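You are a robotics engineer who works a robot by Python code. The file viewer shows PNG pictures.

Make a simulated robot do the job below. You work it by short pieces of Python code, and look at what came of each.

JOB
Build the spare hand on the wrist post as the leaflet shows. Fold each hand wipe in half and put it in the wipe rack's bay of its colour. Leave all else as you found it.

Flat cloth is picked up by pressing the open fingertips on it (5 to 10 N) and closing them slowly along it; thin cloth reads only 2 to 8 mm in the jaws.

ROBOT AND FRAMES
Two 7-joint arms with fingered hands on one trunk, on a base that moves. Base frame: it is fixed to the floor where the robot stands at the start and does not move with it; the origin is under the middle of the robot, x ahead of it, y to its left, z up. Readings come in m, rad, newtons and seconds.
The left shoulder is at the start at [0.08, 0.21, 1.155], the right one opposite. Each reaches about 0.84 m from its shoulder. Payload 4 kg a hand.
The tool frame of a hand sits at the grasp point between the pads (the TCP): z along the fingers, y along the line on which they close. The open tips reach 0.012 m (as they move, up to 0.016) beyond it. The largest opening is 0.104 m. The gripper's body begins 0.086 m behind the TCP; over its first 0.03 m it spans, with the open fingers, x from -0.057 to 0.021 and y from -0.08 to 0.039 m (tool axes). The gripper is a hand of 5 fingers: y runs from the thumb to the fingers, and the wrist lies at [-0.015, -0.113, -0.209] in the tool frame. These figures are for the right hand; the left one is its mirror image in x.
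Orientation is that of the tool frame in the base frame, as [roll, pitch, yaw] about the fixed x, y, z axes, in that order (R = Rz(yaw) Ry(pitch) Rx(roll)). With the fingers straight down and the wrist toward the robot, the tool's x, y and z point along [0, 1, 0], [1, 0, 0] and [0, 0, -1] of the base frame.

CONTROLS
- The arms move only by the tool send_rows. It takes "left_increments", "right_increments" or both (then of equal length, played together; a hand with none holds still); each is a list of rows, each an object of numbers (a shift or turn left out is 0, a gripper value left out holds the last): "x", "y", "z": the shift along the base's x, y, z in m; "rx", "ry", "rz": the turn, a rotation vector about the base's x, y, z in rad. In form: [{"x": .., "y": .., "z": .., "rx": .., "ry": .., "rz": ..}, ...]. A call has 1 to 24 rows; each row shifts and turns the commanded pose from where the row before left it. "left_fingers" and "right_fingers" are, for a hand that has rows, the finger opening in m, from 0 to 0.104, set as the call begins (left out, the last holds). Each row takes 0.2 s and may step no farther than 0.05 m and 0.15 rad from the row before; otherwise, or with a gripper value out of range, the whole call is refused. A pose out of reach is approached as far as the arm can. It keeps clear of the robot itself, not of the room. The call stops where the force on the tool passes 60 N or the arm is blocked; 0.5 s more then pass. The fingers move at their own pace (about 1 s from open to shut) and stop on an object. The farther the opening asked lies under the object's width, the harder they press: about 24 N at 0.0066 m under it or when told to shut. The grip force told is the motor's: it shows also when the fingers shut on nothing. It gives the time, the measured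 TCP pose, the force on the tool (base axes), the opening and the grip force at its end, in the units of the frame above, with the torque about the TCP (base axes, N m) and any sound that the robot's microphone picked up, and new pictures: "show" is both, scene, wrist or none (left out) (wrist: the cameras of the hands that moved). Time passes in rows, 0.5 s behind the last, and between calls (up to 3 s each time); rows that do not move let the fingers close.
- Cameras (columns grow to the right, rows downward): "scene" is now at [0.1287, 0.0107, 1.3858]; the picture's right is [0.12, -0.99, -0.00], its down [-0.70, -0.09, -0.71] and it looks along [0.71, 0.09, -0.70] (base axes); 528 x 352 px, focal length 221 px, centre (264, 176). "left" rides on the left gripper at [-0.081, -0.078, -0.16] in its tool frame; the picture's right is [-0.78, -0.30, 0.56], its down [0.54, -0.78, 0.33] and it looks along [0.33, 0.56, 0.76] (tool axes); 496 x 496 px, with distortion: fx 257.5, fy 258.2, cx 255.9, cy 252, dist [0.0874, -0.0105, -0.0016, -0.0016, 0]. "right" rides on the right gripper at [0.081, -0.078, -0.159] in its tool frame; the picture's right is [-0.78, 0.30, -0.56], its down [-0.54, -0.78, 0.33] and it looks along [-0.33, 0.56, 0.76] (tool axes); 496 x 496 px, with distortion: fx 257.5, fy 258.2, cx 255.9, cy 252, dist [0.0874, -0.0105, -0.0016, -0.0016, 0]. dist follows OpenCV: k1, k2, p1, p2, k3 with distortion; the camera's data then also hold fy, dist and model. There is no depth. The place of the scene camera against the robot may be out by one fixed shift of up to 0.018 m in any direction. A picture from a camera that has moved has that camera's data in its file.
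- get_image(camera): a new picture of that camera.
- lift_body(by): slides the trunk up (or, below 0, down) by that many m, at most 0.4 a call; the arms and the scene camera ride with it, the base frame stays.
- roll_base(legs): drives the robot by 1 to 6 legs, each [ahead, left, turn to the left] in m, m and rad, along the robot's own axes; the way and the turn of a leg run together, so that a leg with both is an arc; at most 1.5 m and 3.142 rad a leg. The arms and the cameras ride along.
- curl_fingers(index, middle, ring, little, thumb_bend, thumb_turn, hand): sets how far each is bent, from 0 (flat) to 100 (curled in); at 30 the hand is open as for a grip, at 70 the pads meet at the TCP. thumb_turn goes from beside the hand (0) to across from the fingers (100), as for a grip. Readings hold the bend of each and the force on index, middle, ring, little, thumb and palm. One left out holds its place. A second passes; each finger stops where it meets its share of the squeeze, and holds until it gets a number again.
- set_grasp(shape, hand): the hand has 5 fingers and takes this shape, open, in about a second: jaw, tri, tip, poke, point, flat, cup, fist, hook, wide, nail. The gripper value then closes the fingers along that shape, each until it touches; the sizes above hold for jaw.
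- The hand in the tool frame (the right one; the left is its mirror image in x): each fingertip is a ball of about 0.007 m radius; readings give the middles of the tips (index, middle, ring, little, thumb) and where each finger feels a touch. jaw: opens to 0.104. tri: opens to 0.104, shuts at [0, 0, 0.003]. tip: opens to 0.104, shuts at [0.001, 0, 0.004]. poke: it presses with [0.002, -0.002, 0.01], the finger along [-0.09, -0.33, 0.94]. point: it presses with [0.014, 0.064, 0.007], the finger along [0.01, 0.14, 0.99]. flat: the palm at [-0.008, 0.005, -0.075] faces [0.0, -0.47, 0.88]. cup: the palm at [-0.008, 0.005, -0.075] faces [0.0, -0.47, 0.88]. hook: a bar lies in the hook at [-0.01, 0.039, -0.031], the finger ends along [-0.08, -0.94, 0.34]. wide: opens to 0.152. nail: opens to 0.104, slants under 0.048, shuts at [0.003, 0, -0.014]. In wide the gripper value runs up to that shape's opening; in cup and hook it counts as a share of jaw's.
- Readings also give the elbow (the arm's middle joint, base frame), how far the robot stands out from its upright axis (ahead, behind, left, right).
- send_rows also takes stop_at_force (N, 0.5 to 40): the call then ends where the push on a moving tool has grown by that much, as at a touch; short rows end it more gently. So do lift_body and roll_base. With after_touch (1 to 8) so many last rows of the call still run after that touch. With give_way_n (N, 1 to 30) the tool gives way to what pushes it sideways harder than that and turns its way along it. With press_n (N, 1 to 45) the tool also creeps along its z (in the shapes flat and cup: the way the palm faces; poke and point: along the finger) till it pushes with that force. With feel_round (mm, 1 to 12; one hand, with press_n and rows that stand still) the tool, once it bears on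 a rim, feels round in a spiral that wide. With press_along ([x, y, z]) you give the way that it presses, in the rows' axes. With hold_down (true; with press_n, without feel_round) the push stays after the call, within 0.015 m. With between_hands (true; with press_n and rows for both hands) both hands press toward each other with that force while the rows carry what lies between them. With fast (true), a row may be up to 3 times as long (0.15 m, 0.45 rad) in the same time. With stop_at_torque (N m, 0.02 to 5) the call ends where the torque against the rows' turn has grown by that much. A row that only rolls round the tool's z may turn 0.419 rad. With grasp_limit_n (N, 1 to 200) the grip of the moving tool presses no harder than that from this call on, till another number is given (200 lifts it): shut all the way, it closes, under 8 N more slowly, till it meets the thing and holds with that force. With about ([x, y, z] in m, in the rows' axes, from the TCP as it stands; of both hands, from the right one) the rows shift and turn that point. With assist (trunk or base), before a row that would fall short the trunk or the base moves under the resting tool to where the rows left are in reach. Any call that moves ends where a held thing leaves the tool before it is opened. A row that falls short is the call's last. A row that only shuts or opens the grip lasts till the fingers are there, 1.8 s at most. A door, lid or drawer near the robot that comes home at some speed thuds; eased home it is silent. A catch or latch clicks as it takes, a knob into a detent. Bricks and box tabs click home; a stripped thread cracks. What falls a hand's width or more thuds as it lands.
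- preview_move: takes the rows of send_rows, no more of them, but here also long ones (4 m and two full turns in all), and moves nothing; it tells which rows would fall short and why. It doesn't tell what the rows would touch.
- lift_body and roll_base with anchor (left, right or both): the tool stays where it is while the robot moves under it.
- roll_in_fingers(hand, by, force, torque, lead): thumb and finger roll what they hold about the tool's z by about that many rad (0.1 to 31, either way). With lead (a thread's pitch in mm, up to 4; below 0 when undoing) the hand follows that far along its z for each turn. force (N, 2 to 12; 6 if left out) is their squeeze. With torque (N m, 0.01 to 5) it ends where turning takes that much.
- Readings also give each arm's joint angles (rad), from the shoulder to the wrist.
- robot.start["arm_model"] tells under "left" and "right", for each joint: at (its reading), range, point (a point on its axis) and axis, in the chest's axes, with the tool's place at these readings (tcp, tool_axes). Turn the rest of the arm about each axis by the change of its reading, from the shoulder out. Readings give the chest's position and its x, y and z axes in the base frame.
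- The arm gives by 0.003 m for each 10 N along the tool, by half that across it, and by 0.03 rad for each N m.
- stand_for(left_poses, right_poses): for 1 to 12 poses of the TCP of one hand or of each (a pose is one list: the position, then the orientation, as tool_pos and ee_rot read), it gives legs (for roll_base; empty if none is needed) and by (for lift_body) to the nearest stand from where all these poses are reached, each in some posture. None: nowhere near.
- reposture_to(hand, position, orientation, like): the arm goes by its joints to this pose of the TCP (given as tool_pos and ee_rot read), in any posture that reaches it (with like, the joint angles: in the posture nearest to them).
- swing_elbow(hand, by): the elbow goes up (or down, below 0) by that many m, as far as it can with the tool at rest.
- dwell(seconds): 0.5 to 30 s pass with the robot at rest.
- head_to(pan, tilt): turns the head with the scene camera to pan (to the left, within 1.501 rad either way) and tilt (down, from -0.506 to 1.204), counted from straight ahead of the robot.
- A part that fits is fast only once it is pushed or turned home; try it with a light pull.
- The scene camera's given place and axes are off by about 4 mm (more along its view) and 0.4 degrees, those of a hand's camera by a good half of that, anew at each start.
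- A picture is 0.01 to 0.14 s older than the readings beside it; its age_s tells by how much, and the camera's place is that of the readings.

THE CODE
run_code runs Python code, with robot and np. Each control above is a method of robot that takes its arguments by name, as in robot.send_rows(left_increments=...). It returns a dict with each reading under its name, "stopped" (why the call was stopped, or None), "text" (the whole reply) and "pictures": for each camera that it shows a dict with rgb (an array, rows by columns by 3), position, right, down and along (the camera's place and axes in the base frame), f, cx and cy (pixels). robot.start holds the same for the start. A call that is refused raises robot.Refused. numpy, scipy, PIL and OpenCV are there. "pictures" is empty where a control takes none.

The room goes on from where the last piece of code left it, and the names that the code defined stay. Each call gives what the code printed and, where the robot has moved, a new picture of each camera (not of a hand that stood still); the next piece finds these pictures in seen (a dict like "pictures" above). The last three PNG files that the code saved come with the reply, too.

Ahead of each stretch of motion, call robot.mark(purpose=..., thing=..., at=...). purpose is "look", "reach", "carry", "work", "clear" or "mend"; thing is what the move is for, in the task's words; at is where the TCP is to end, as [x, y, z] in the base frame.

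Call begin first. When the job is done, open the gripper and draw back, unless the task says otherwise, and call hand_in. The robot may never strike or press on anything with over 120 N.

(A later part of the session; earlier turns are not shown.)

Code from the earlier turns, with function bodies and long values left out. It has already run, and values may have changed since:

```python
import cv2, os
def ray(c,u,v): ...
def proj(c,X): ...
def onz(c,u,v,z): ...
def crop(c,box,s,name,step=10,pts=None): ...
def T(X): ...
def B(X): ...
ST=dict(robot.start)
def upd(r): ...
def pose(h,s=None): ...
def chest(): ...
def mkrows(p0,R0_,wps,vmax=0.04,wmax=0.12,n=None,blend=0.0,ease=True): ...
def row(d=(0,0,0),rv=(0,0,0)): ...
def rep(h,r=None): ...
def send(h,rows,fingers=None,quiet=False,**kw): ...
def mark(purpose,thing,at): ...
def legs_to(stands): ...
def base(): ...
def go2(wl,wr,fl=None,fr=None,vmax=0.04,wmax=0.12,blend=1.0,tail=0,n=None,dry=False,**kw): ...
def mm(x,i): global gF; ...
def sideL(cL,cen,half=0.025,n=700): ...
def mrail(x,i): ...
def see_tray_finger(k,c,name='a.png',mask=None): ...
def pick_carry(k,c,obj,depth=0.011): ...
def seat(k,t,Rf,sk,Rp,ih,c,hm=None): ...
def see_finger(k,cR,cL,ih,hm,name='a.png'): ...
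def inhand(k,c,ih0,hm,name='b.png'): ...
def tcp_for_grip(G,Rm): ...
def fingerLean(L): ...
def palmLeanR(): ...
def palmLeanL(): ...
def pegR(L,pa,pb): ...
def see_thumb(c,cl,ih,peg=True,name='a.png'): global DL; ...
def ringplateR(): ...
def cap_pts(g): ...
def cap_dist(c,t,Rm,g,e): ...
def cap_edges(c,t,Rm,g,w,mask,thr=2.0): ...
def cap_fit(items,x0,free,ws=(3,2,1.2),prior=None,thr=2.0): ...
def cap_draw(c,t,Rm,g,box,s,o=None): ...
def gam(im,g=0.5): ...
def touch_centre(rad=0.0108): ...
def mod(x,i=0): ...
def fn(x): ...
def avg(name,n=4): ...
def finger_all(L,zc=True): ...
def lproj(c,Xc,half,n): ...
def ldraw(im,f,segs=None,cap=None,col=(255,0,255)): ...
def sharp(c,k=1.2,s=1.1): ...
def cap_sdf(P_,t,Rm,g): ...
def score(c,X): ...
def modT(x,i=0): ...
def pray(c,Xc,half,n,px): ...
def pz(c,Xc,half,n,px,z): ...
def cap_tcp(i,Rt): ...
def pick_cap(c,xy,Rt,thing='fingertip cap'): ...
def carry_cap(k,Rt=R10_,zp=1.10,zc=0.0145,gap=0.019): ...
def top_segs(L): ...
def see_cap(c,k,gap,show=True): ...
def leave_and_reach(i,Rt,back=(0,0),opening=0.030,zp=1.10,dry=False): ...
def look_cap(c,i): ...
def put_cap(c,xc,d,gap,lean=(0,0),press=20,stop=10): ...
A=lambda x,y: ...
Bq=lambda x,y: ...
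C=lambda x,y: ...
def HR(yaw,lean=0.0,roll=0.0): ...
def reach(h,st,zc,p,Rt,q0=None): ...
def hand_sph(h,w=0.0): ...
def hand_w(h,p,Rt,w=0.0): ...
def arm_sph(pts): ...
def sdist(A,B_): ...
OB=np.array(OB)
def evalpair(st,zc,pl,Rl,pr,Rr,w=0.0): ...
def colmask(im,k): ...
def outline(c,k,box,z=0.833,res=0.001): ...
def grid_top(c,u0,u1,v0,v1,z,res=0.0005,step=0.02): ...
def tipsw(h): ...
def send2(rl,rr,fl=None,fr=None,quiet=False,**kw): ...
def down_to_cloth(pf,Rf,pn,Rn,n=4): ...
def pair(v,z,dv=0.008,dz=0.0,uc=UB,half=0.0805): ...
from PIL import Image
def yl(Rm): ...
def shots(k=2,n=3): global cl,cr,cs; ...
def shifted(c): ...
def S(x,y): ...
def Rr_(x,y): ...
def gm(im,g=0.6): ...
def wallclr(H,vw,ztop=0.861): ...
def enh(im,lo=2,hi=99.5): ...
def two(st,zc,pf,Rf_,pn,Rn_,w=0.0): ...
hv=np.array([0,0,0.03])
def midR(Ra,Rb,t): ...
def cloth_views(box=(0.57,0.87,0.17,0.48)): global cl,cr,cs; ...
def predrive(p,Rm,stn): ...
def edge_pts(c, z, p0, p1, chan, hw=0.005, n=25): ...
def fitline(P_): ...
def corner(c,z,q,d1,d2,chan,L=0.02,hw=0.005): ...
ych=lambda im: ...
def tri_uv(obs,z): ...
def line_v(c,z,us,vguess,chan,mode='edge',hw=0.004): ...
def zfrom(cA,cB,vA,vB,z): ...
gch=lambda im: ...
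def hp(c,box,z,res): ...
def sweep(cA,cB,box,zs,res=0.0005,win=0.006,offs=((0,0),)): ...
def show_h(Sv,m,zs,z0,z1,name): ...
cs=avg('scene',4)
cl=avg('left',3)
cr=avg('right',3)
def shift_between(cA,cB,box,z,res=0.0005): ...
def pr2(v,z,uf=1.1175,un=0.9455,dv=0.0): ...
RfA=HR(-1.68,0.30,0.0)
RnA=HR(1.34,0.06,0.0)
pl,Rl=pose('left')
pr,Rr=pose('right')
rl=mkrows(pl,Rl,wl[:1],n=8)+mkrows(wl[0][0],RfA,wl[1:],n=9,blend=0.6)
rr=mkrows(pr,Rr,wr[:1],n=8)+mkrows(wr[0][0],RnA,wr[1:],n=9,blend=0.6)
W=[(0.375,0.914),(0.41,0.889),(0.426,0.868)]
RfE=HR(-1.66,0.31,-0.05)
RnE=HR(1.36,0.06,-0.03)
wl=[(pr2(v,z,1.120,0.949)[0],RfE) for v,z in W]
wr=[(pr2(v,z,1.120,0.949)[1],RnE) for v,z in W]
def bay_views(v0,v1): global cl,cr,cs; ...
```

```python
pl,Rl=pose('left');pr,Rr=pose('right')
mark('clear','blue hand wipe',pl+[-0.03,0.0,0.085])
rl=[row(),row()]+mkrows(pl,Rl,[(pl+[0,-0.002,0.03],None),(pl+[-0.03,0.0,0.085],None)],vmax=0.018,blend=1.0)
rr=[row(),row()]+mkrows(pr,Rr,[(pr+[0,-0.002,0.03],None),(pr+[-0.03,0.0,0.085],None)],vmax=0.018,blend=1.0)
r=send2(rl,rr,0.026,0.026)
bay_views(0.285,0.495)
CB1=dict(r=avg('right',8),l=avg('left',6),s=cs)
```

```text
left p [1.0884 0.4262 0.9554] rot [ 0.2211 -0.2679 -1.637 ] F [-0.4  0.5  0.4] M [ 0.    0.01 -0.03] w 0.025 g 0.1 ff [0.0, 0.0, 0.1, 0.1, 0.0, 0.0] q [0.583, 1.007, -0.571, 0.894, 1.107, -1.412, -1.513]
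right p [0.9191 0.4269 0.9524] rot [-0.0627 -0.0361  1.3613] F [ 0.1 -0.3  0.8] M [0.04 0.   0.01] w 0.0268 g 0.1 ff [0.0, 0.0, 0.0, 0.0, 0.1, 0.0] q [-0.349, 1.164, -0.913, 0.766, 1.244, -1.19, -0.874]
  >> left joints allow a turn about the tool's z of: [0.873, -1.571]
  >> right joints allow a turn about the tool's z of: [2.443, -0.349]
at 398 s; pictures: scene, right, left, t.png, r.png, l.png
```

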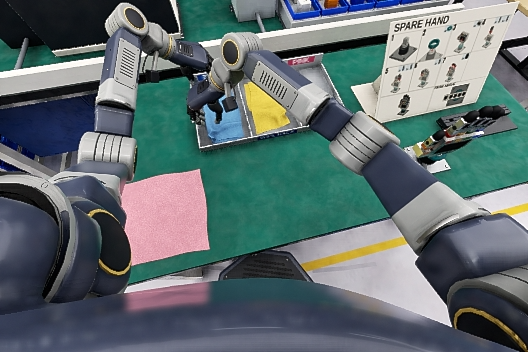

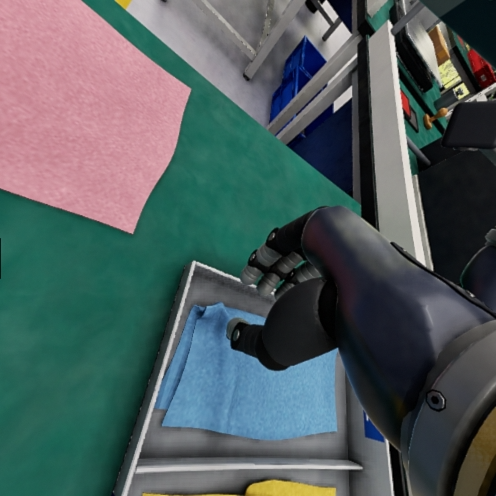

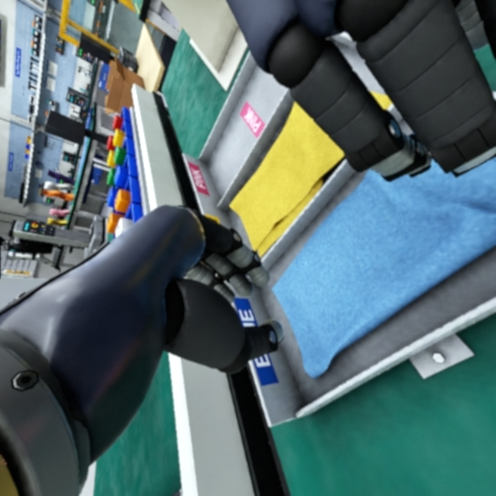

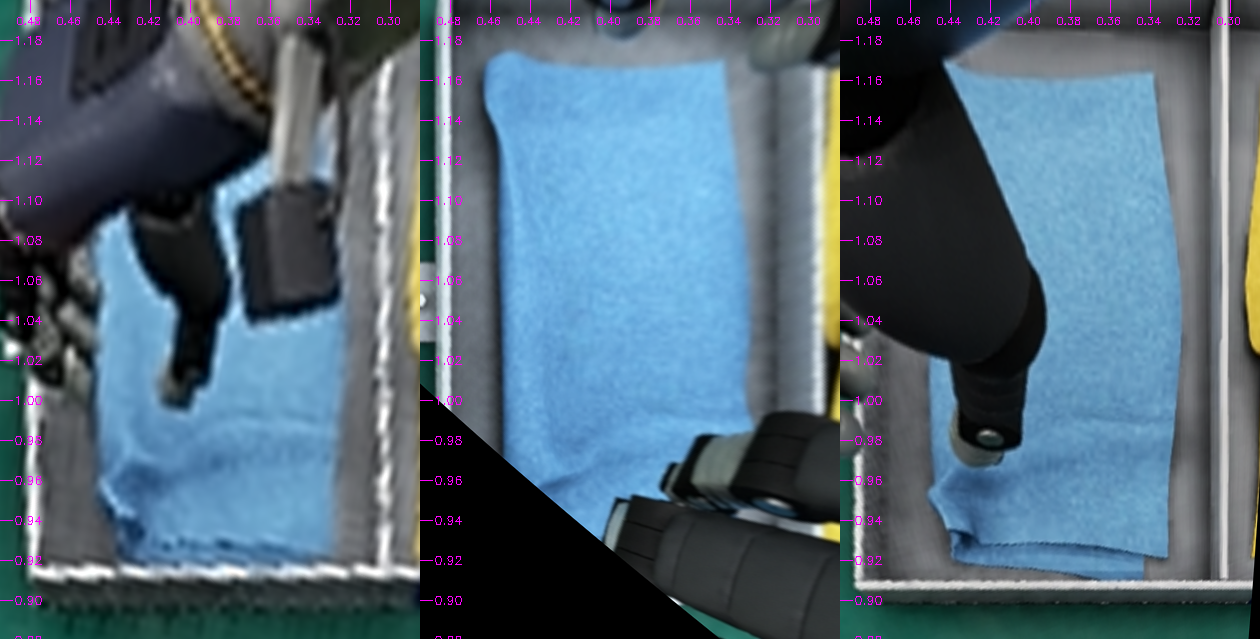

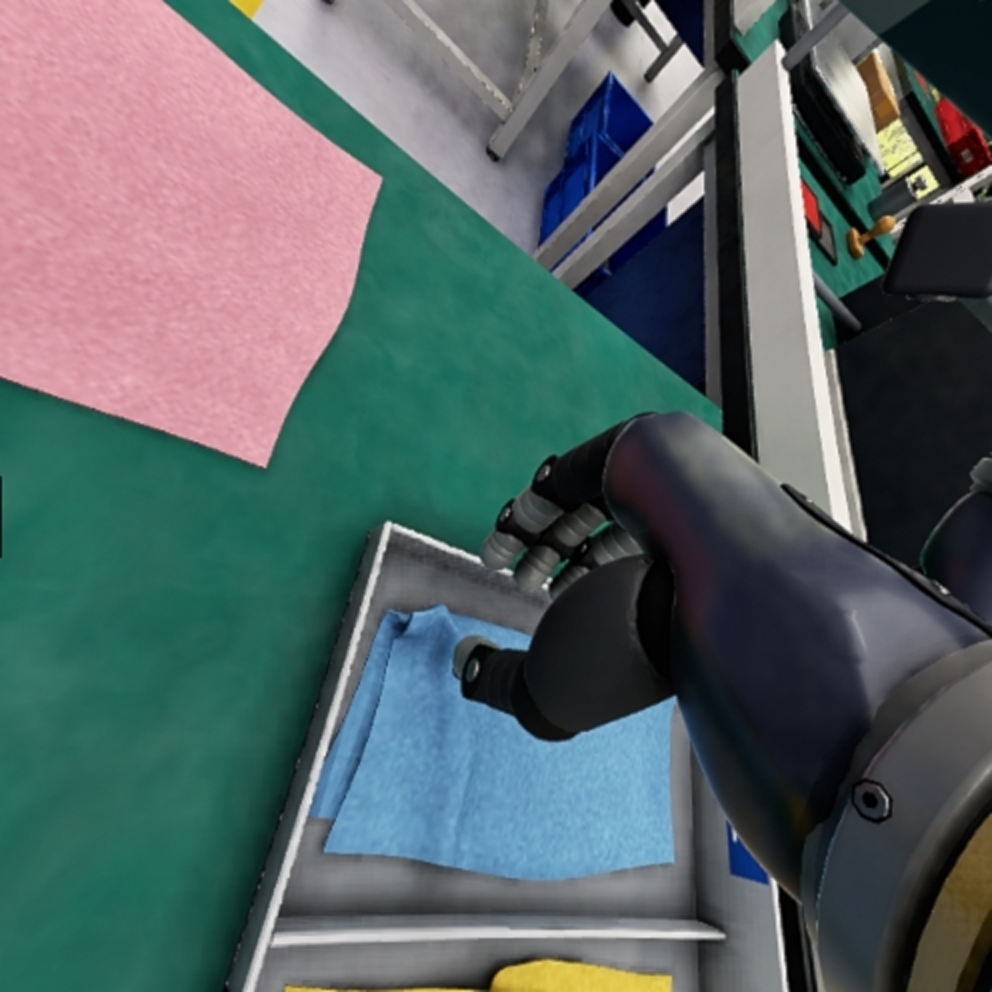

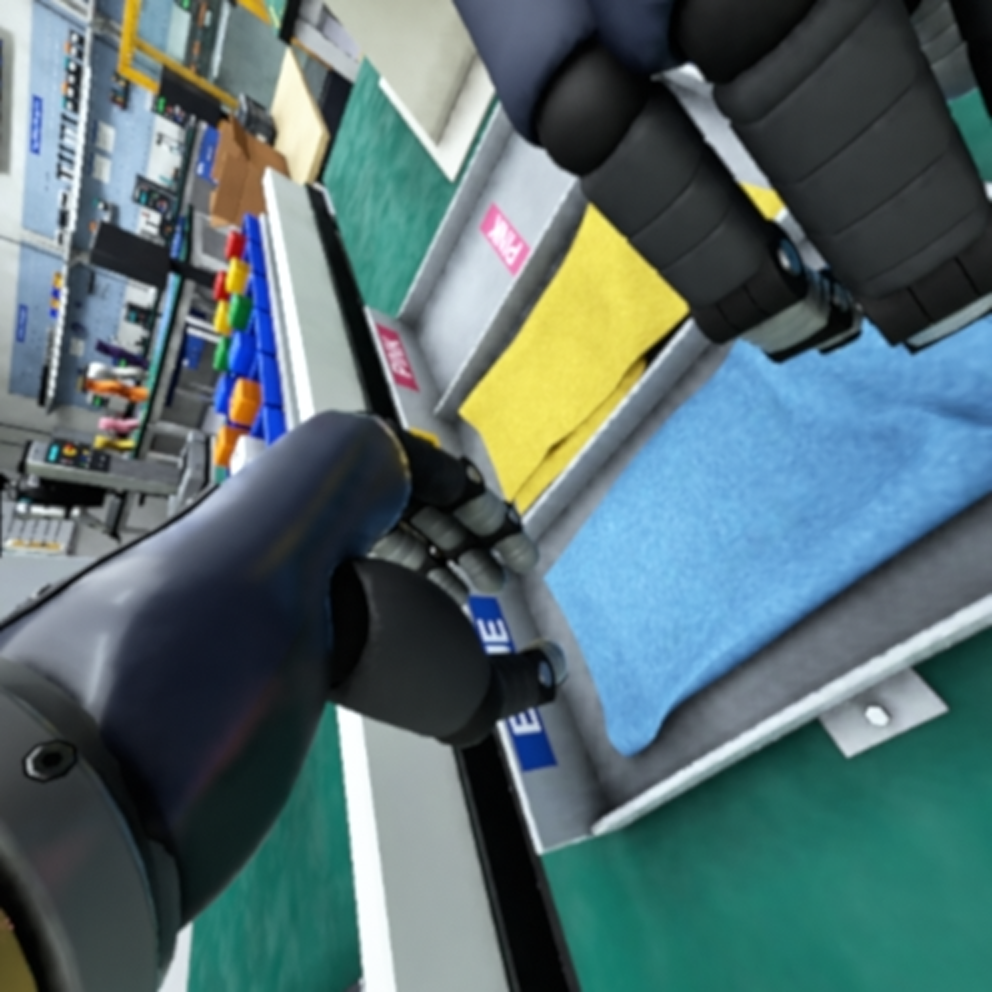

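```python
print(OB.shape);print(np.round(OB[::max(1,len(OB)//30)],3))
for st_ in [(0.379,0.3865,-0.366),(0.37,0.42,0.15),(0.36,0.44,0.0),(0.33,0.46,-0.1),(0.30,0.48,-0.2),(0.27,0.52,-0.3),(0.28,0.45,-0.3),(0.25,0.48,-0.4)]:
    print(st_,'leg %.3f'%(np.hypot(0.58-st_[0],0.712-st_[1])-0.29),two(st_,1.25,np.array([0.797,0.612,0.843]),HR(-1.57,0.04),np.array([0.624,0.612,0.843]),HR(1.57,0.04),0.04))
cs=avg('scene',8)
o=crop(cs,(335,0,528,190),5,'s.png',step=10)
```

```text
(193, 4)
[[ 0.704 -0.143  0.93   0.016]
 [ 0.704 -0.177  1.04   0.016]
 [ 0.704 -0.205  1.06   0.016]
 [ 0.704 -0.26   0.95   0.016]
 [ 0.877 -0.485  0.83   0.006]
 [ 0.877 -0.335  0.83   0.006]
 [ 0.877 -0.185  0.83   0.006]
 [ 0.888 -0.46   0.86   0.006]
 [ 0.888 -0.31   0.86   0.006]
 [ 0.888 -0.16   0.86   0.006]
 [ 0.9   -0.435  0.89   0.006]
 [ 0.9   -0.285  0.89   0.006]
 [ 0.9   -0.135  0.89   0.006]
 [ 0.911 -0.41   0.92   0.006]
 [ 0.911 -0.26   0.92   0.006]
 [ 0.911 -0.11   0.92   0.006]
 [ 0.922 -0.385  0.95   0.006]
 [ 0.922 -0.235  0.95   0.006]
 [ 0.934 -0.51   0.98   0.006]
 [ 0.934 -0.36   0.98   0.006]
 [ 0.934 -0.21   0.98   0.006]
 [ 0.945 -0.485  1.01   0.006]
 [ 0.945 -0.335  1.01   0.006]
 [ 0.945 -0.185  1.01   0.006]
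 [ 0.956 -0.46   1.04   0.006]
 [ 0.956 -0.31   1.04   0.006]
 [ 0.956 -0.16   1.04   0.006]
 [ 0.968 -0.435  1.07   0.006]
 [ 0.968 -0.285  1.07   0.006]
 [ 0.968 -0.135  1.07   0.006]
 [ 0.979 -0.41   1.1    0.006]
 [ 0.979 -0.26   1.1    0.006]
 [ 0.979 -0.11   1.1    0.006]]
(0.379, 0.3865, -0.366) leg 0.093 L e0.000 a0.00 m0.00 d0.380 elb[0.54 0.61 0.95] | R e0.000 a0.00 m0.97 d0.465 elb[0.55 0.21 1.01] | gap -0.020 ob 0.317
(0.37, 0.42, 0.15) leg 0.070 L e0.000 a0.00 m0.40 d0.445 elb[0.51 0.76 0.99] | R e0.000 a0.00 m0.82 d0.371 elb[0.56 0.22 0.96] | gap 0.060 ob 0.321
(0.36, 0.44, 0.0) leg 0.060 L e0.000 a0.00 m0.33 d0.423 elb[0.51 0.74 0.97] | R e0.000 a0.00 m0.81 d0.385 elb[0.53 0.23 0.96] | gap 0.060 ob 0.342
(0.33, 0.46, -0.1) leg 0.065 L e0.000 a0.00 m0.36 d0.430 elb[0.51 0.75 0.98] | R e0.000 a0.00 m0.85 d0.405 elb[0.52 0.23 0.98] | gap 0.060 ob 0.348
(0.3, 0.48, -0.2) leg 0.074 L e0.000 a0.00 m0.38 d0.437 elb[0.51 0.76 0.98] | R e0.000 a0.00 m0.88 d0.429 elb[0.49 0.24 1.  ] | gap 0.060 ob 0.363
(0.27, 0.52, -0.3) leg 0.075 L e0.000 a0.00 m0.40 d0.445 elb[0.52 0.77 0.98] | R e0.000 a0.00 m0.87 d0.449 elb[0.45 0.26 1.01] | gap 0.060 ob 0.402
(0.28, 0.45, -0.3) leg 0.108 L e0.000 a0.00 m0.32 d0.446 elb[0.51 0.73 0.98] | R e0.000 a0.00 m1.00 d0.477 elb[0.5  0.23 1.03] | gap 0.054 ob 0.356
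(0.25, 0.48, -0.4) leg 0.113 L e0.000 a0.00 m0.30 d0.454 elb[0.51 0.72 0.98] | R e0.000 a0.00 m0.98 d0.500 elb[0.46 0.25 1.05] | gap 0.048 ob 0.397
at 398 s; pictures: s.png
```

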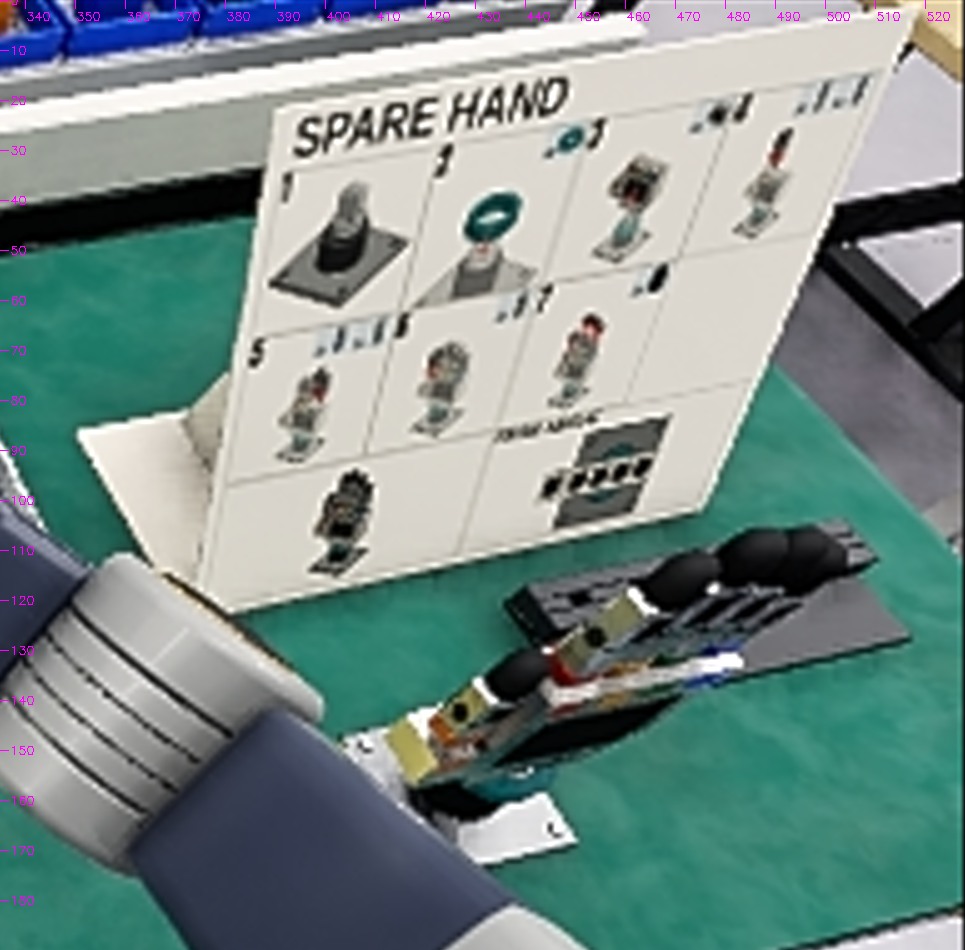

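```python
c2=shifted(cs);d=T(ray(c2,389.7,22.3));o_=T(c2['position'])
for v in (-0.10,-0.11,-0.12): print(o_+d*(v-o_[1])/d[1])
print('foot',T(onz(c2,350.5,86.5,0.833)),T(onz(c2,380,122.5,0.833)),T(onz(c2,475.5,102,0.833)))
def full(st,zc,pf,Rf_,pn,Rn_,w=0.0):
    ql,el,al,ml,Pl=reach('left',st,zc,pf,Rf_);qr,er,ar,mr,Pr=reach('right',st,zc,pn,Rn_)
    Hl,Hr=hand_w('left',pf,Rf_,w),hand_w('right',pn,Rn_,w);Al,Ar=arm_sph(Pl),arm_sph(Pr)
    hb=OB[OB[:,0]<0.8];lf=OB[OB[:,0]>0.8]
    return 'L e%.3f m%.2f d%.3f | R e%.3f m%.2f d%.3f elb%s | gap %.3f | hand-leaf %.3f arm-leaf %.3f arm-built %.3f'%(el,ml,np.linalg.norm(Pl[5]-Pl[1]),er,mr,np.linalg.norm(Pr[5]-Pr[1]),np.round(Pr[3],2),sdist(np.r_[Hl,Al],np.r_[Hr,Ar]),sdist(Hr,lf),sdist(Ar,lf),sdist(Ar,hb))
for st_ in [(0.38,0.25,-0.5),(0.38,0.22,-0.5),(0.38,0.25,-0.6),(0.38,0.28,-0.65)]:
  for zc_ in (1.25,):
    print(st_,zc_)
    for vf,vn,z,ro in [(-0.07,-0.052,0.965,-0.45),(0.0,0.0,0.94,-0.35),(0.087,0.087,0.868,-0.1)]:
        print('  ',vn,full(st_,zc_,np.array([1.1175,vf,z]),HR(-1.62,0.30,ro),np.array([0.9455,vn,z]),HR(1.36,0.06,ro)))
```

```text
[ 1.0002 -0.1     1.0976]
[ 1.0113 -0.11    1.09  ]
[ 1.0223 -0.12    1.0824]
foot [ 1.0536 -0.1133  0.833 ] [ 0.8696 -0.1451  0.833 ] [ 0.8725 -0.5288  0.833 ]
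(0.38, 0.25, -0.5) 1.25
   -0.052 L e0.011 m0.00 d0.599 | R e0.000 m0.28 d0.586 elb[ 0.62 -0.07  1.19] | gap 0.025 | hand-leaf 0.026 arm-leaf 0.074 arm-built 0.111
   0.0 L e0.000 m0.18 d0.592 | R e0.000 m0.29 d0.585 elb[ 0.62 -0.06  1.17] | gap 0.042 | hand-leaf 0.054 arm-leaf 0.068 arm-built 0.108
   0.087 L e0.000 m0.26 d0.587 | R e0.001 m0.00 d0.599 elb[0.63 0.01 1.14] | gap 0.042 | hand-leaf 0.067 arm-leaf 0.064 arm-built 0.133
(0.38, 0.22, -0.5) 1.25
   -0.052 L e0.001 m0.00 d0.599 | R e0.000 m0.34 d0.582 elb[ 0.63 -0.1   1.19] | gap 0.025 | hand-leaf 0.026 arm-leaf 0.074 arm-built 0.099
   0.0 L e0.000 m0.34 d0.582 | R e0.000 m0.33 d0.583 elb[ 0.63 -0.08  1.17] | gap 0.042 | hand-leaf 0.054 arm-leaf 0.068 arm-built 0.096
   0.087 L e0.000 m0.38 d0.579 | R e0.000 m0.00 d0.599 elb[ 0.63 -0.01  1.14] | gap 0.042 | hand-leaf 0.067 arm-leaf 0.063 arm-built 0.122
(0.38, 0.25, -0.6) 1.25
   -0.052 L e0.000 m0.15 d0.594 | R e0.006 m0.00 d0.599 elb[ 0.62 -0.02  1.2 ] | gap 0.025 | hand-leaf 0.026 arm-leaf 0.079 arm-built 0.141
   0.0 L e0.000 m0.44 d0.574 | R e0.005 m0.00 d0.599 elb[ 0.62 -0.01  1.19] | gap 0.042 | hand-leaf 0.054 arm-leaf 0.073 arm-built 0.144
   0.087 L e0.000 m0.48 d0.570 | R e0.014 m0.00 d0.599 elb[0.61 0.02 1.15] | gap 0.042 | hand-leaf 0.067 arm-leaf 0.076 arm-built 0.141
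(0.38, 0.28, -0.65) 1.25
   -0.052 L e0.000 m0.05 d0.598 | R e0.016 m0.00 d0.599 elb[0.6  0.01 1.2 ] | gap 0.025 | hand-leaf 0.026 arm-leaf 0.089 arm-built 0.151
   0.0 L e0.000 m0.42 d0.576 | R e0.015 m0.00 d0.599 elb[0.61 0.02 1.19] | gap 0.042 | hand-leaf 0.054 arm-leaf 0.083 arm-built 0.156
   0.087 L e0.000 m0.48 d0.570 | R e0.023 m0.00 d0.599 elb[0.6  0.05 1.15] | gap 0.042 | hand-leaf 0.067 arm-leaf 0.086 arm-built 0.153
at 398 s; pictures: none, as the robot has not moved
```

```python
mark('reach','pink hand wipe',[0.797,0.612,0.843])
r=upd(robot.roll_base(legs=legs_to([(0.30,0.47,-0.2)])))
rep('left');rep('right',r);print(base(),chest()[0])
cs=avg('scene',6);cl=avg('left',4);cr=avg('right',4)
CB2=dict(r=cr,l=cl,s=cs)
ims=[grid_top(c,0.56,0.88,0.46,0.78,0.833,res=0.0007) for c in (shifted(cs),cl,cr)]
Image.fromarray(np.concatenate(ims,1)).save('t.png')
```

```text
left p [0.9958 0.6241 0.954 ] rot [ 0.237  -0.2451 -1.4758] F [ 0.1 -0.  -0.3] M [0. 0. 0.] w 0.025 g 0.1 ff [0.0, 0.0, 0.0, 0.1, 0.0, 0.0] q [0.581, 1.007, -0.571, 0.892, 1.107, -1.41, -1.513]
right p [0.8274 0.5965 0.9527] rot [-0.0598 -0.0333  1.5234] F [-1.1 -0.   0.1] M [ 0.03 -0.01 -0.01] w 0.0267 g 0.0 ff [0.0, 0.0, 0.1, 0.0, 0.0, 0.0] q [-0.353, 1.168, -0.911, 0.759, 1.246, -1.196, -0.874]
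[ 0.2994  0.4715 -0.2   ] [0.3063 0.4722 1.2506]
at 400 s; pictures: scene, right, left, t.png
```

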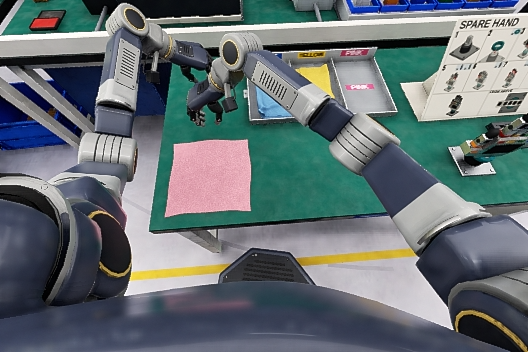

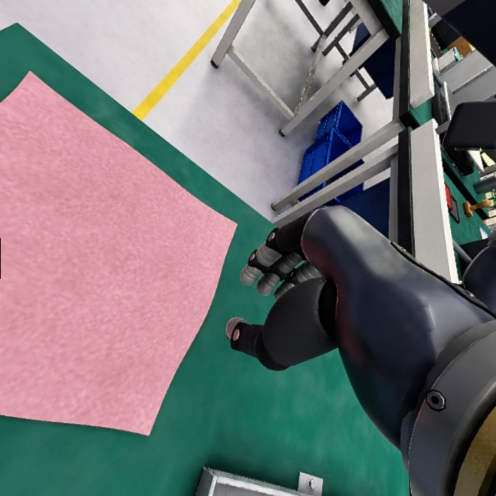

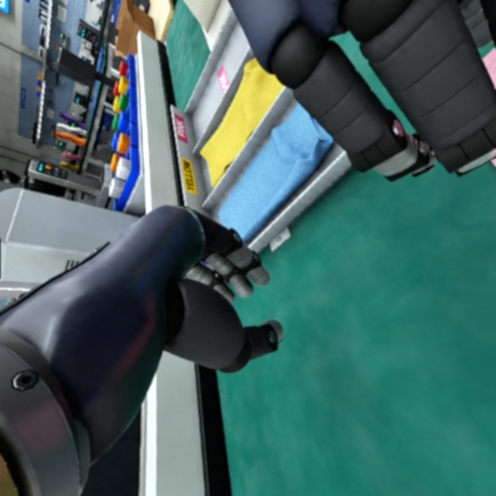

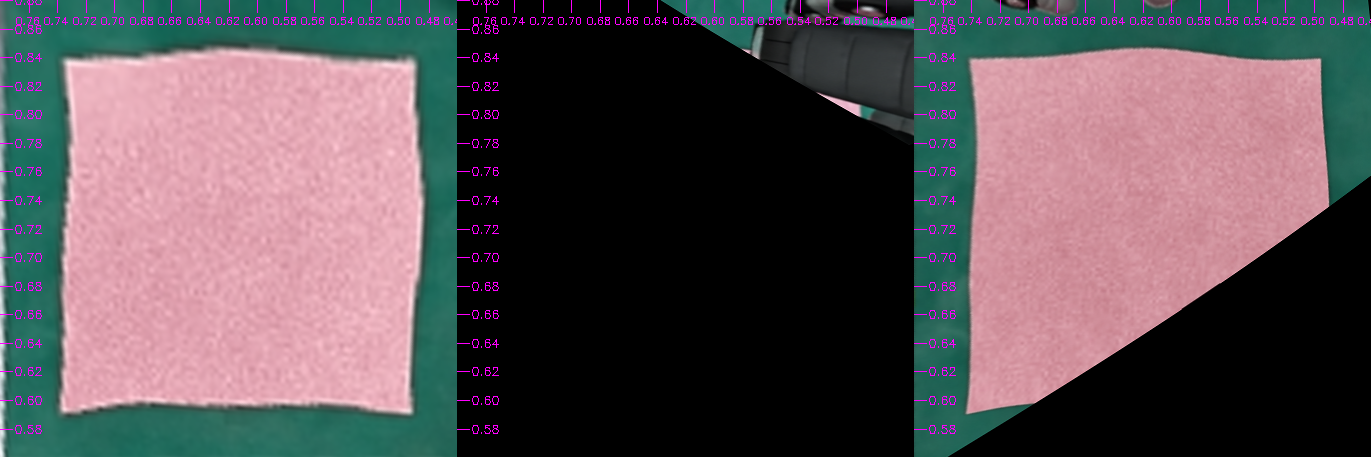

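```python
pfP=np.array([0.796,0.615,0.8445]);pnP=np.array([0.623,0.6185,0.8445])
RfK=HR(-1.585,0.035,-0.003);RnK=HR(1.555,0.035,-0.002)
pl,Rl=pose('left');pr,Rr=pose('right')
wl=[(pfP+0.2*(pl-pfP)*[1,1,0]+[0,0,0.06],midR(Rl,RfK,0.85)),(pfP+hv,RfK)];wr=[(pnP+0.2*(pr-pnP)*[1,1,0]+[0,0,0.06],midR(Rr,RnK,0.85)),(pnP+hv,RnK)]
r=go2(wl,wr,0.036,0.036,vmax=0.036)
print('elbows',T(ST['left_elbow']),T(ST['right_elbow']),chest()[0])
cl=avg('left',3);cr=avg('right',3);cs=avg('scene',3)
ims=[grid_top(c,0.56,0.88,0.46,0.78,0.833,res=0.0007) for c in (shifted(cs),cl,cr)]
Image.fromarray(np.concatenate(ims,1)).save('t.png')
pch=lambda im:im[...,0]-im[...,1]
for n,c in (('l',cl),('r',cr)):
    for u in (0.62,0.72,0.80):
        try: print(n,u,line_v(c,0.833,[u],[0.738],pch,'edge',0.012).round(4),line_v(c,0.833,[u],[0.494],pch,'edge',0.012).round(4))
        except Exception as e: print(e)
```

```text
left p [0.7947 0.6149 0.8745] rot [ 0.0302 -0.0281 -1.5866] F [-0.5  0.5  0.8] M [ 0.01 -0.02 -0.03] w 0.034 g 0.1 ff [0.0, 0.1, 0.1, 0.0, 0.0, 0.1] q [0.852, 0.51, -0.684, 1.471, 0.981, -1.744, -1.377]
right p [0.6221 0.6185 0.8735] rot [-0.0344 -0.0252  1.5561] F [-0.1 -0.3 -0.3] M [-0.   -0.02  0.02] w 0.0363 g 0.1 ff [0.1, 0.0, 0.0, 0.0, 0.0, 0.1] q [-0.192, 0.703, -1.168, 1.471, 0.855, -1.138, -0.412]
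  >> left joints allow a turn about the tool's z of: [2.269, -1.745]
  >> right joints allow a turn about the tool's z of: [1.745, -1.745]
elbows [0.5185 0.7521 0.9802] [0.5272 0.2298 1.0155] [0.3045 0.4725 1.25  ]
code218:11: RuntimeWarning: invalid value encountered in scalar divide
  w=np.maximum(g-0.6*g.max(),0);out.append(vg+s@w/w.sum())
l 0.62 [nan] [0.5035]
l 0.72 [0.7285] [0.495]
l 0.8 [0.7306] [0.4993]
r 0.62 [0.7402] [0.5006]
r 0.72 [0.7288] [nan]
r 0.8 [0.7344] [nan]
at 402 s; pictures: scene, right, left, t.png
```

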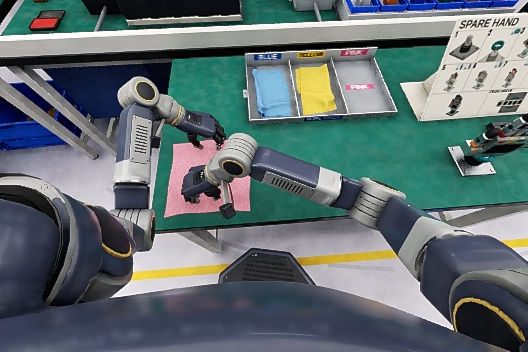

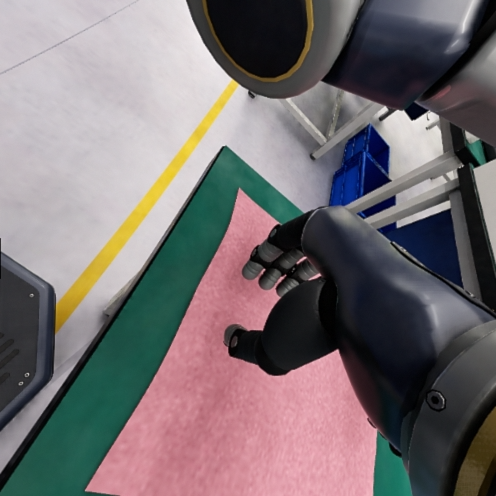

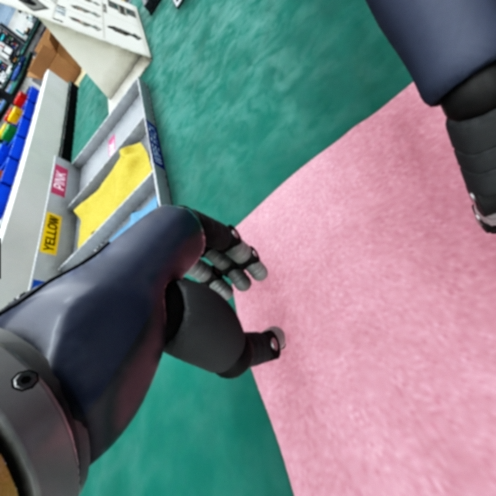

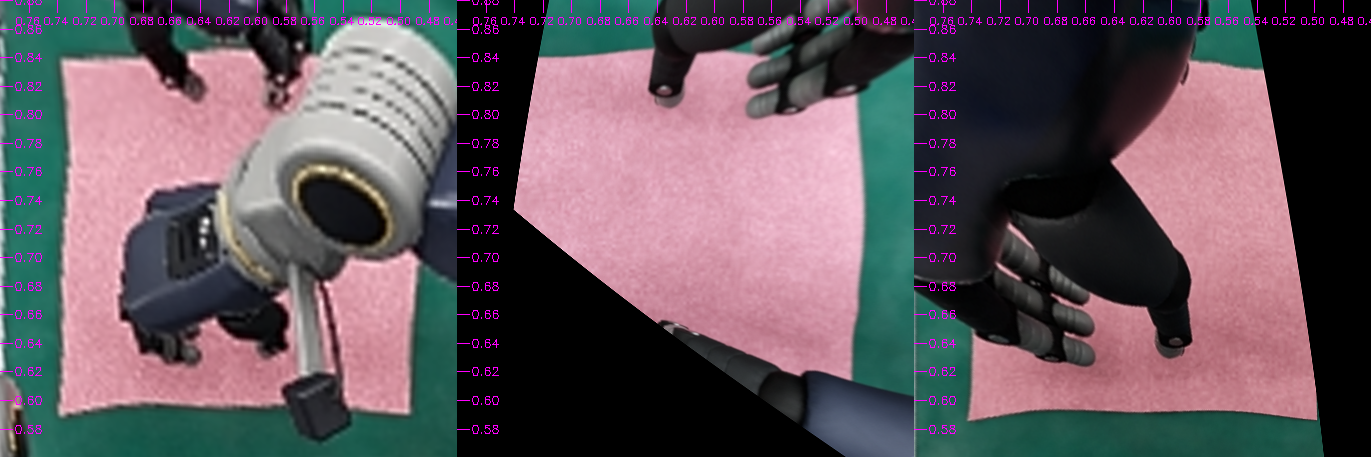

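```python
pfP=np.array([0.796,0.618,0.8445]);pnP=np.array([0.621,0.619,0.8445])
pl,Rl=pose('left');pr,Rr=pose('right')
def drows(p,Rm,q,Rt):
    dz=p[2]-q[2]
    return mkrows(p,Rm,[([q[0],q[1],p[2]-0.3*dz],Rt)],n=1,ease=False)+[row((0,0,-dz*k)) for k in (0.38,0.22,0.10)]
send2(drows(pl,Rl,pfP,RfK),drows(pr,Rr,pnP,RnK),quiet=True)
r=send2([row()]*5,[row()]*5,press_n=8)
print(tipsw('left'),yl(pose('left')[1]));print(tipsw('right'),yl(pose('right')[1]))
```

```text
left p [0.7961 0.6179 0.8418] rot [ 0.0205 -0.0376 -1.5858] F [-0.7  0.2  7.3] M [0.06 0.05 0.02] w 0.0348 g 0.0 ff [0.1, 0.0, 0.0, 0.1, 2.8, 0.0] q [0.874, 0.489, -0.719, 1.381, 0.977, -1.667, -1.461]
right p [0.6211 0.619  0.8413] rot [-0.0248 -0.0301  1.5553] F [0.5 0.  9.6] M [-0.19  0.02 -0.02] w 0.0372 g 0.0 ff [0.0, 0.0, 0.0, 0.1, 0.0, 0.0] q [-0.187, 0.648, -1.183, 1.403, 0.845, -1.058, -0.475]
  >> left_touch: [-, -, -, -, [-0.0032, -0.0293, 0.0125]]
  >> left joints allow a turn about the tool's z of: [2.269, -1.92]
  >> right joints allow a turn about the tool's z of: [1.745, -1.745]
[[0.7903 0.5924 0.8374]
 [0.8065 0.5927 0.8379]
 [0.8245 0.591  0.8415]
 [0.8379 0.59   0.8558]
 [0.7961 0.6433 0.8393]] [-1.586  0.037 -0.011]
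[[0.6151 0.6443 0.8368]
 [0.6327 0.6443 0.838 ]
 [0.6485 0.6444 0.8423]
 [0.6633 0.6463 0.8543]
 [0.6207 0.5928 0.8379]] [1.556 0.035 0.003]
at 404 s; pictures: scene, right, left
```

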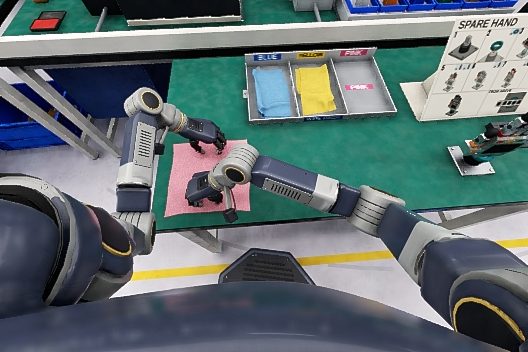

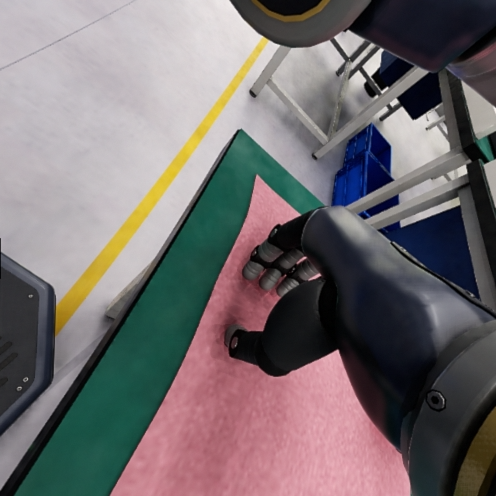

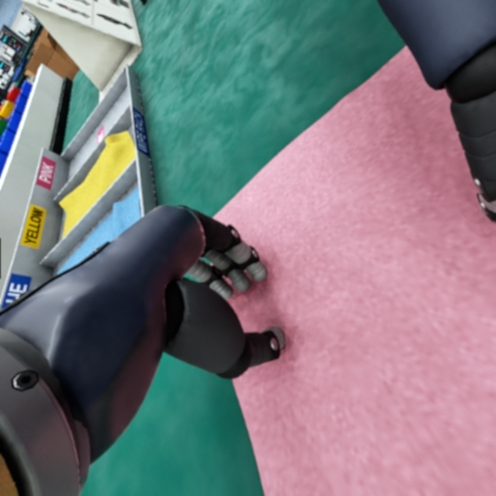

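```python
mark('work','pink hand wipe',pfP)
rr=[row((0,0,0),(-0.007,0,0)),row(),row((0,0,0),(0.003,0,0)),row((0,0,0),(0.003,0,0))]+[row()]*7
r=send2([row()]*11,rr,0.0,0.0,press_n=8,grasp_limit_n=7.9)
print(tipsw('left'));print(tipsw('right'))
cloth_views((0.56,0.88,0.46,0.78))
```

```text
left p [0.7961 0.6181 0.8413] rot [ 0.0237 -0.0376 -1.5837] F [0.3 1.3 5.8] M [-0.06 -0.   -0.02] w 0.0 g 7.8 ff [0.1, 0.0, 0.0, 0.0, 0.0, 0.1] q [0.876, 0.485, -0.721, 1.386, 0.974, -1.667, -1.461]
right p [0.6211 0.6212 0.8416] rot [-0.0226 -0.0355  1.5513] F [-0.5  1.5  6.8] M [ 0.1   0.   -0.03] w 0.0084 g 8.1 ff [0.5, 0.0, 0.0, 0.0, 0.0, 0.1] q [-0.187, 0.644, -1.183, 1.405, 0.84, -1.051, -0.475]
  >> right_touch: [[0.0102, 0.0126, 0.0116], -, -, -, -]
  >> left joints allow a turn about the tool's z of: [2.269, -1.92]
  >> right joints allow a turn about the tool's z of: [1.745, -1.745]
[[0.7893 0.6008 0.8373]
 [0.8068 0.6183 0.8377]
 [0.824  0.6132 0.8429]
 [0.8376 0.6127 0.8545]
 [0.7953 0.6157 0.8396]]
[[0.6154 0.6345 0.8386]
 [0.6326 0.6216 0.8393]
 [0.6491 0.6232 0.843 ]
 [0.662  0.6245 0.8545]
 [0.6199 0.6134 0.8404]]
at 407 s; pictures: scene, right, left, t.png, r.png, l.png
```

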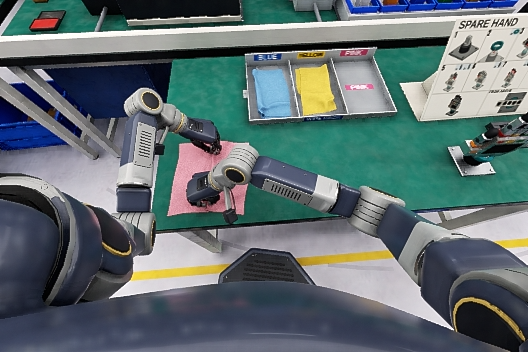

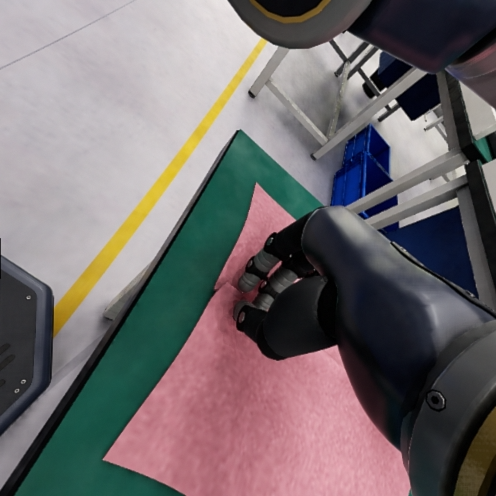

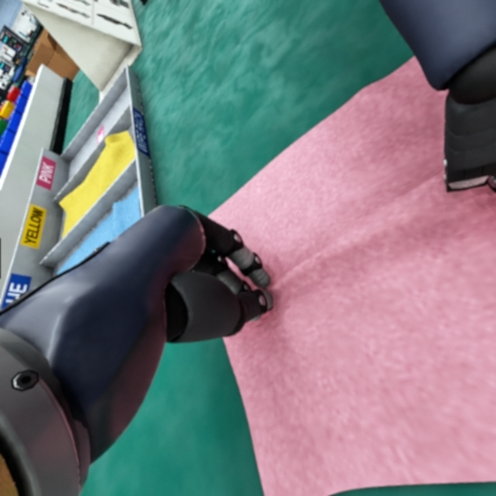

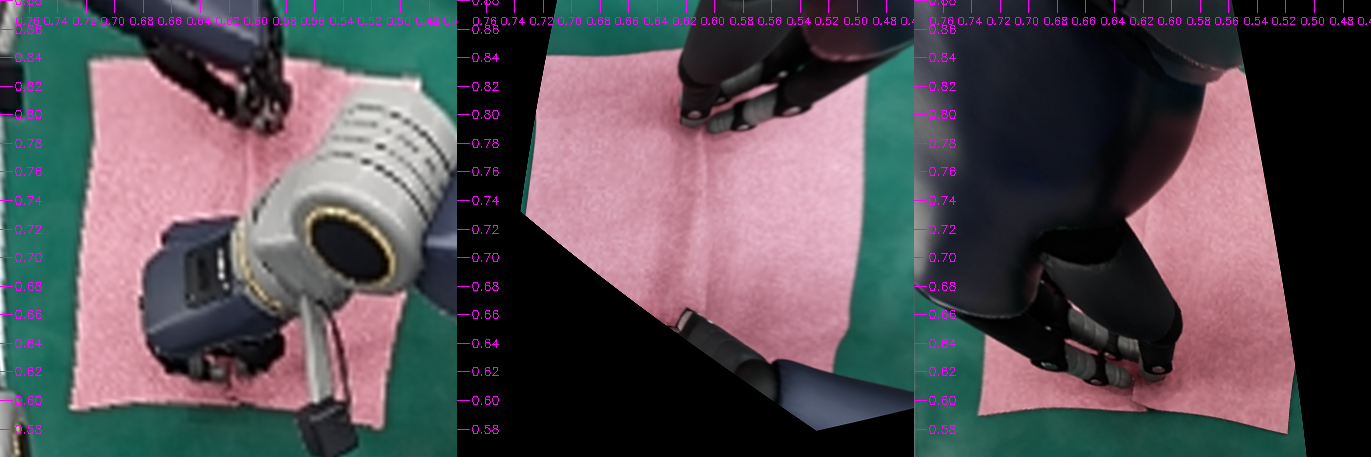

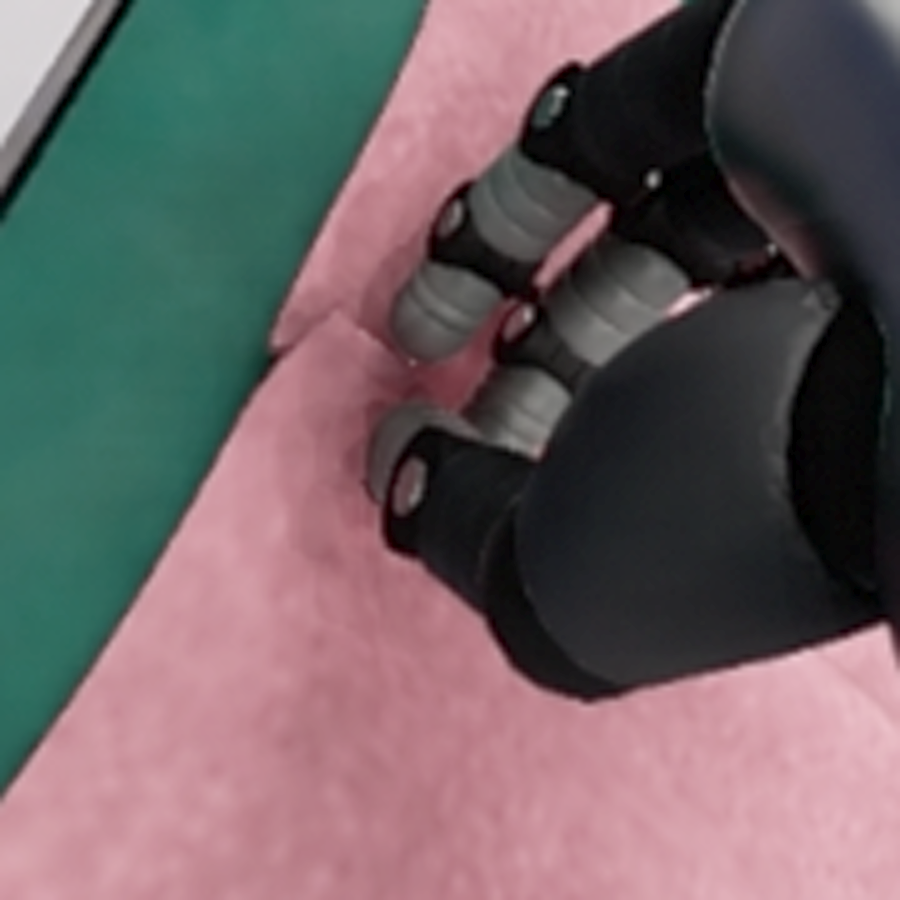

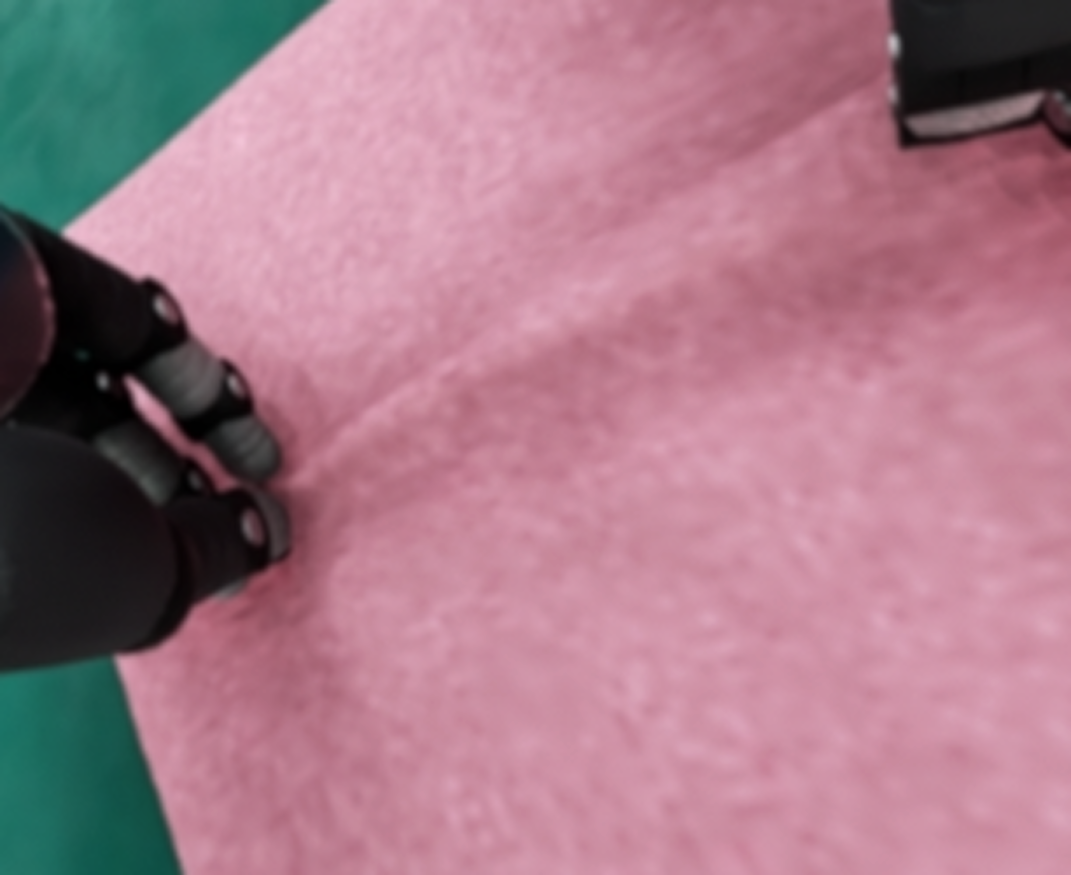

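```python
cl=avg('left',12)
tp=tipsw('left');pts=[proj(cl,B(p)) for p in tp]
o=crop(cl,(215,245,315,345),9,None,step=10,pts=pts)
Image.fromarray(gm(o,0.8)).save('l.png')
print(ST['left_bend'],ST['right_bend'],ST['left_fingertips'])
for n,c in (('l',cl),('s',shifted(cs))):
    for u in (0.76,0.78,0.80,0.82):
        print(n,u,line_v(c,0.833,[u],[0.72],pch,'edge',0.012).round(4),line_v(c,0.833,[u],[0.494],pch,'edge',0.012).round(4))
```

```text
[63.0, 72.0, 71.0, 71.0, 70.0, 100.0] [67.0, 72.0, 71.0, 71.0, 66.0, 100.0] [[-0.0067, 0.0173, 0.0039], [0.0105, -0.0004, 0.004], [0.028, 0.0045, -0.0005], [0.042, 0.0049, -0.0115], [-0.0009, 0.0024, 0.0017]]
l 0.76 [0.7285] [0.4952]
l 0.78 [0.726] [0.495]
l 0.8 [0.7248] [0.4946]
l 0.82 [0.7218] [0.4934]
s 0.76 [0.7184] [0.4885]
s 0.78 [0.7159] [0.5025]
s 0.8 [0.7158] [0.4953]
s 0.82 [0.7172] [0.4853]
at 407 s; pictures: l.png
```

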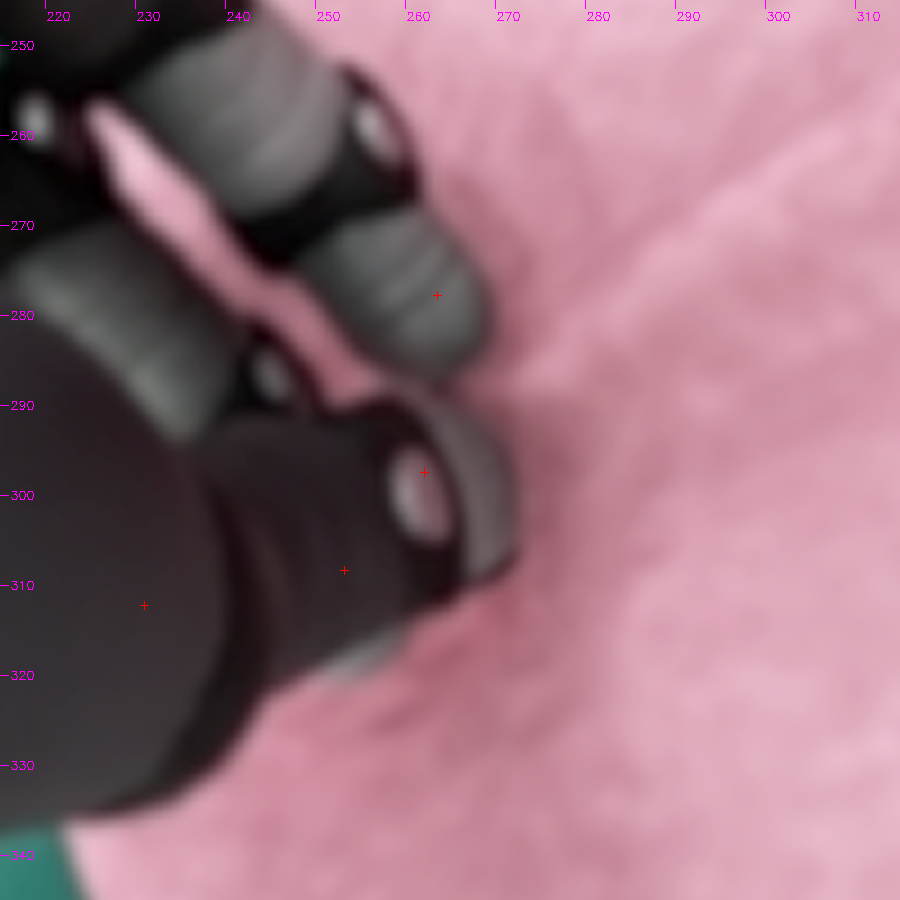

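```python
mark('mend','pink hand wipe',[0.796,0.611,0.843])
r=send('left',[row((0,0,0.006)),row((0,0,0.005))],quiet=True)
cl=avg('left',8)
o=crop(cl,(190,200,400,400),4.5,None,step=10);Image.fromarray(gm(o,1.2)).save('l.png');rep('left')
```

```text
left p [0.7967 0.6184 0.8519] rot [ 0.019  -0.036  -1.5848] F [-0.4  0.5 -0.3] M [-0.01 -0.01 -0.01] w 0.0 g 8.0 ff [0.0, 0.0, 0.0, 0.0, 0.0, 0.0] q [0.874, 0.496, -0.714, 1.403, 0.983, -1.689, -1.44]
at 408 s; pictures: scene, right, left, l.png
```

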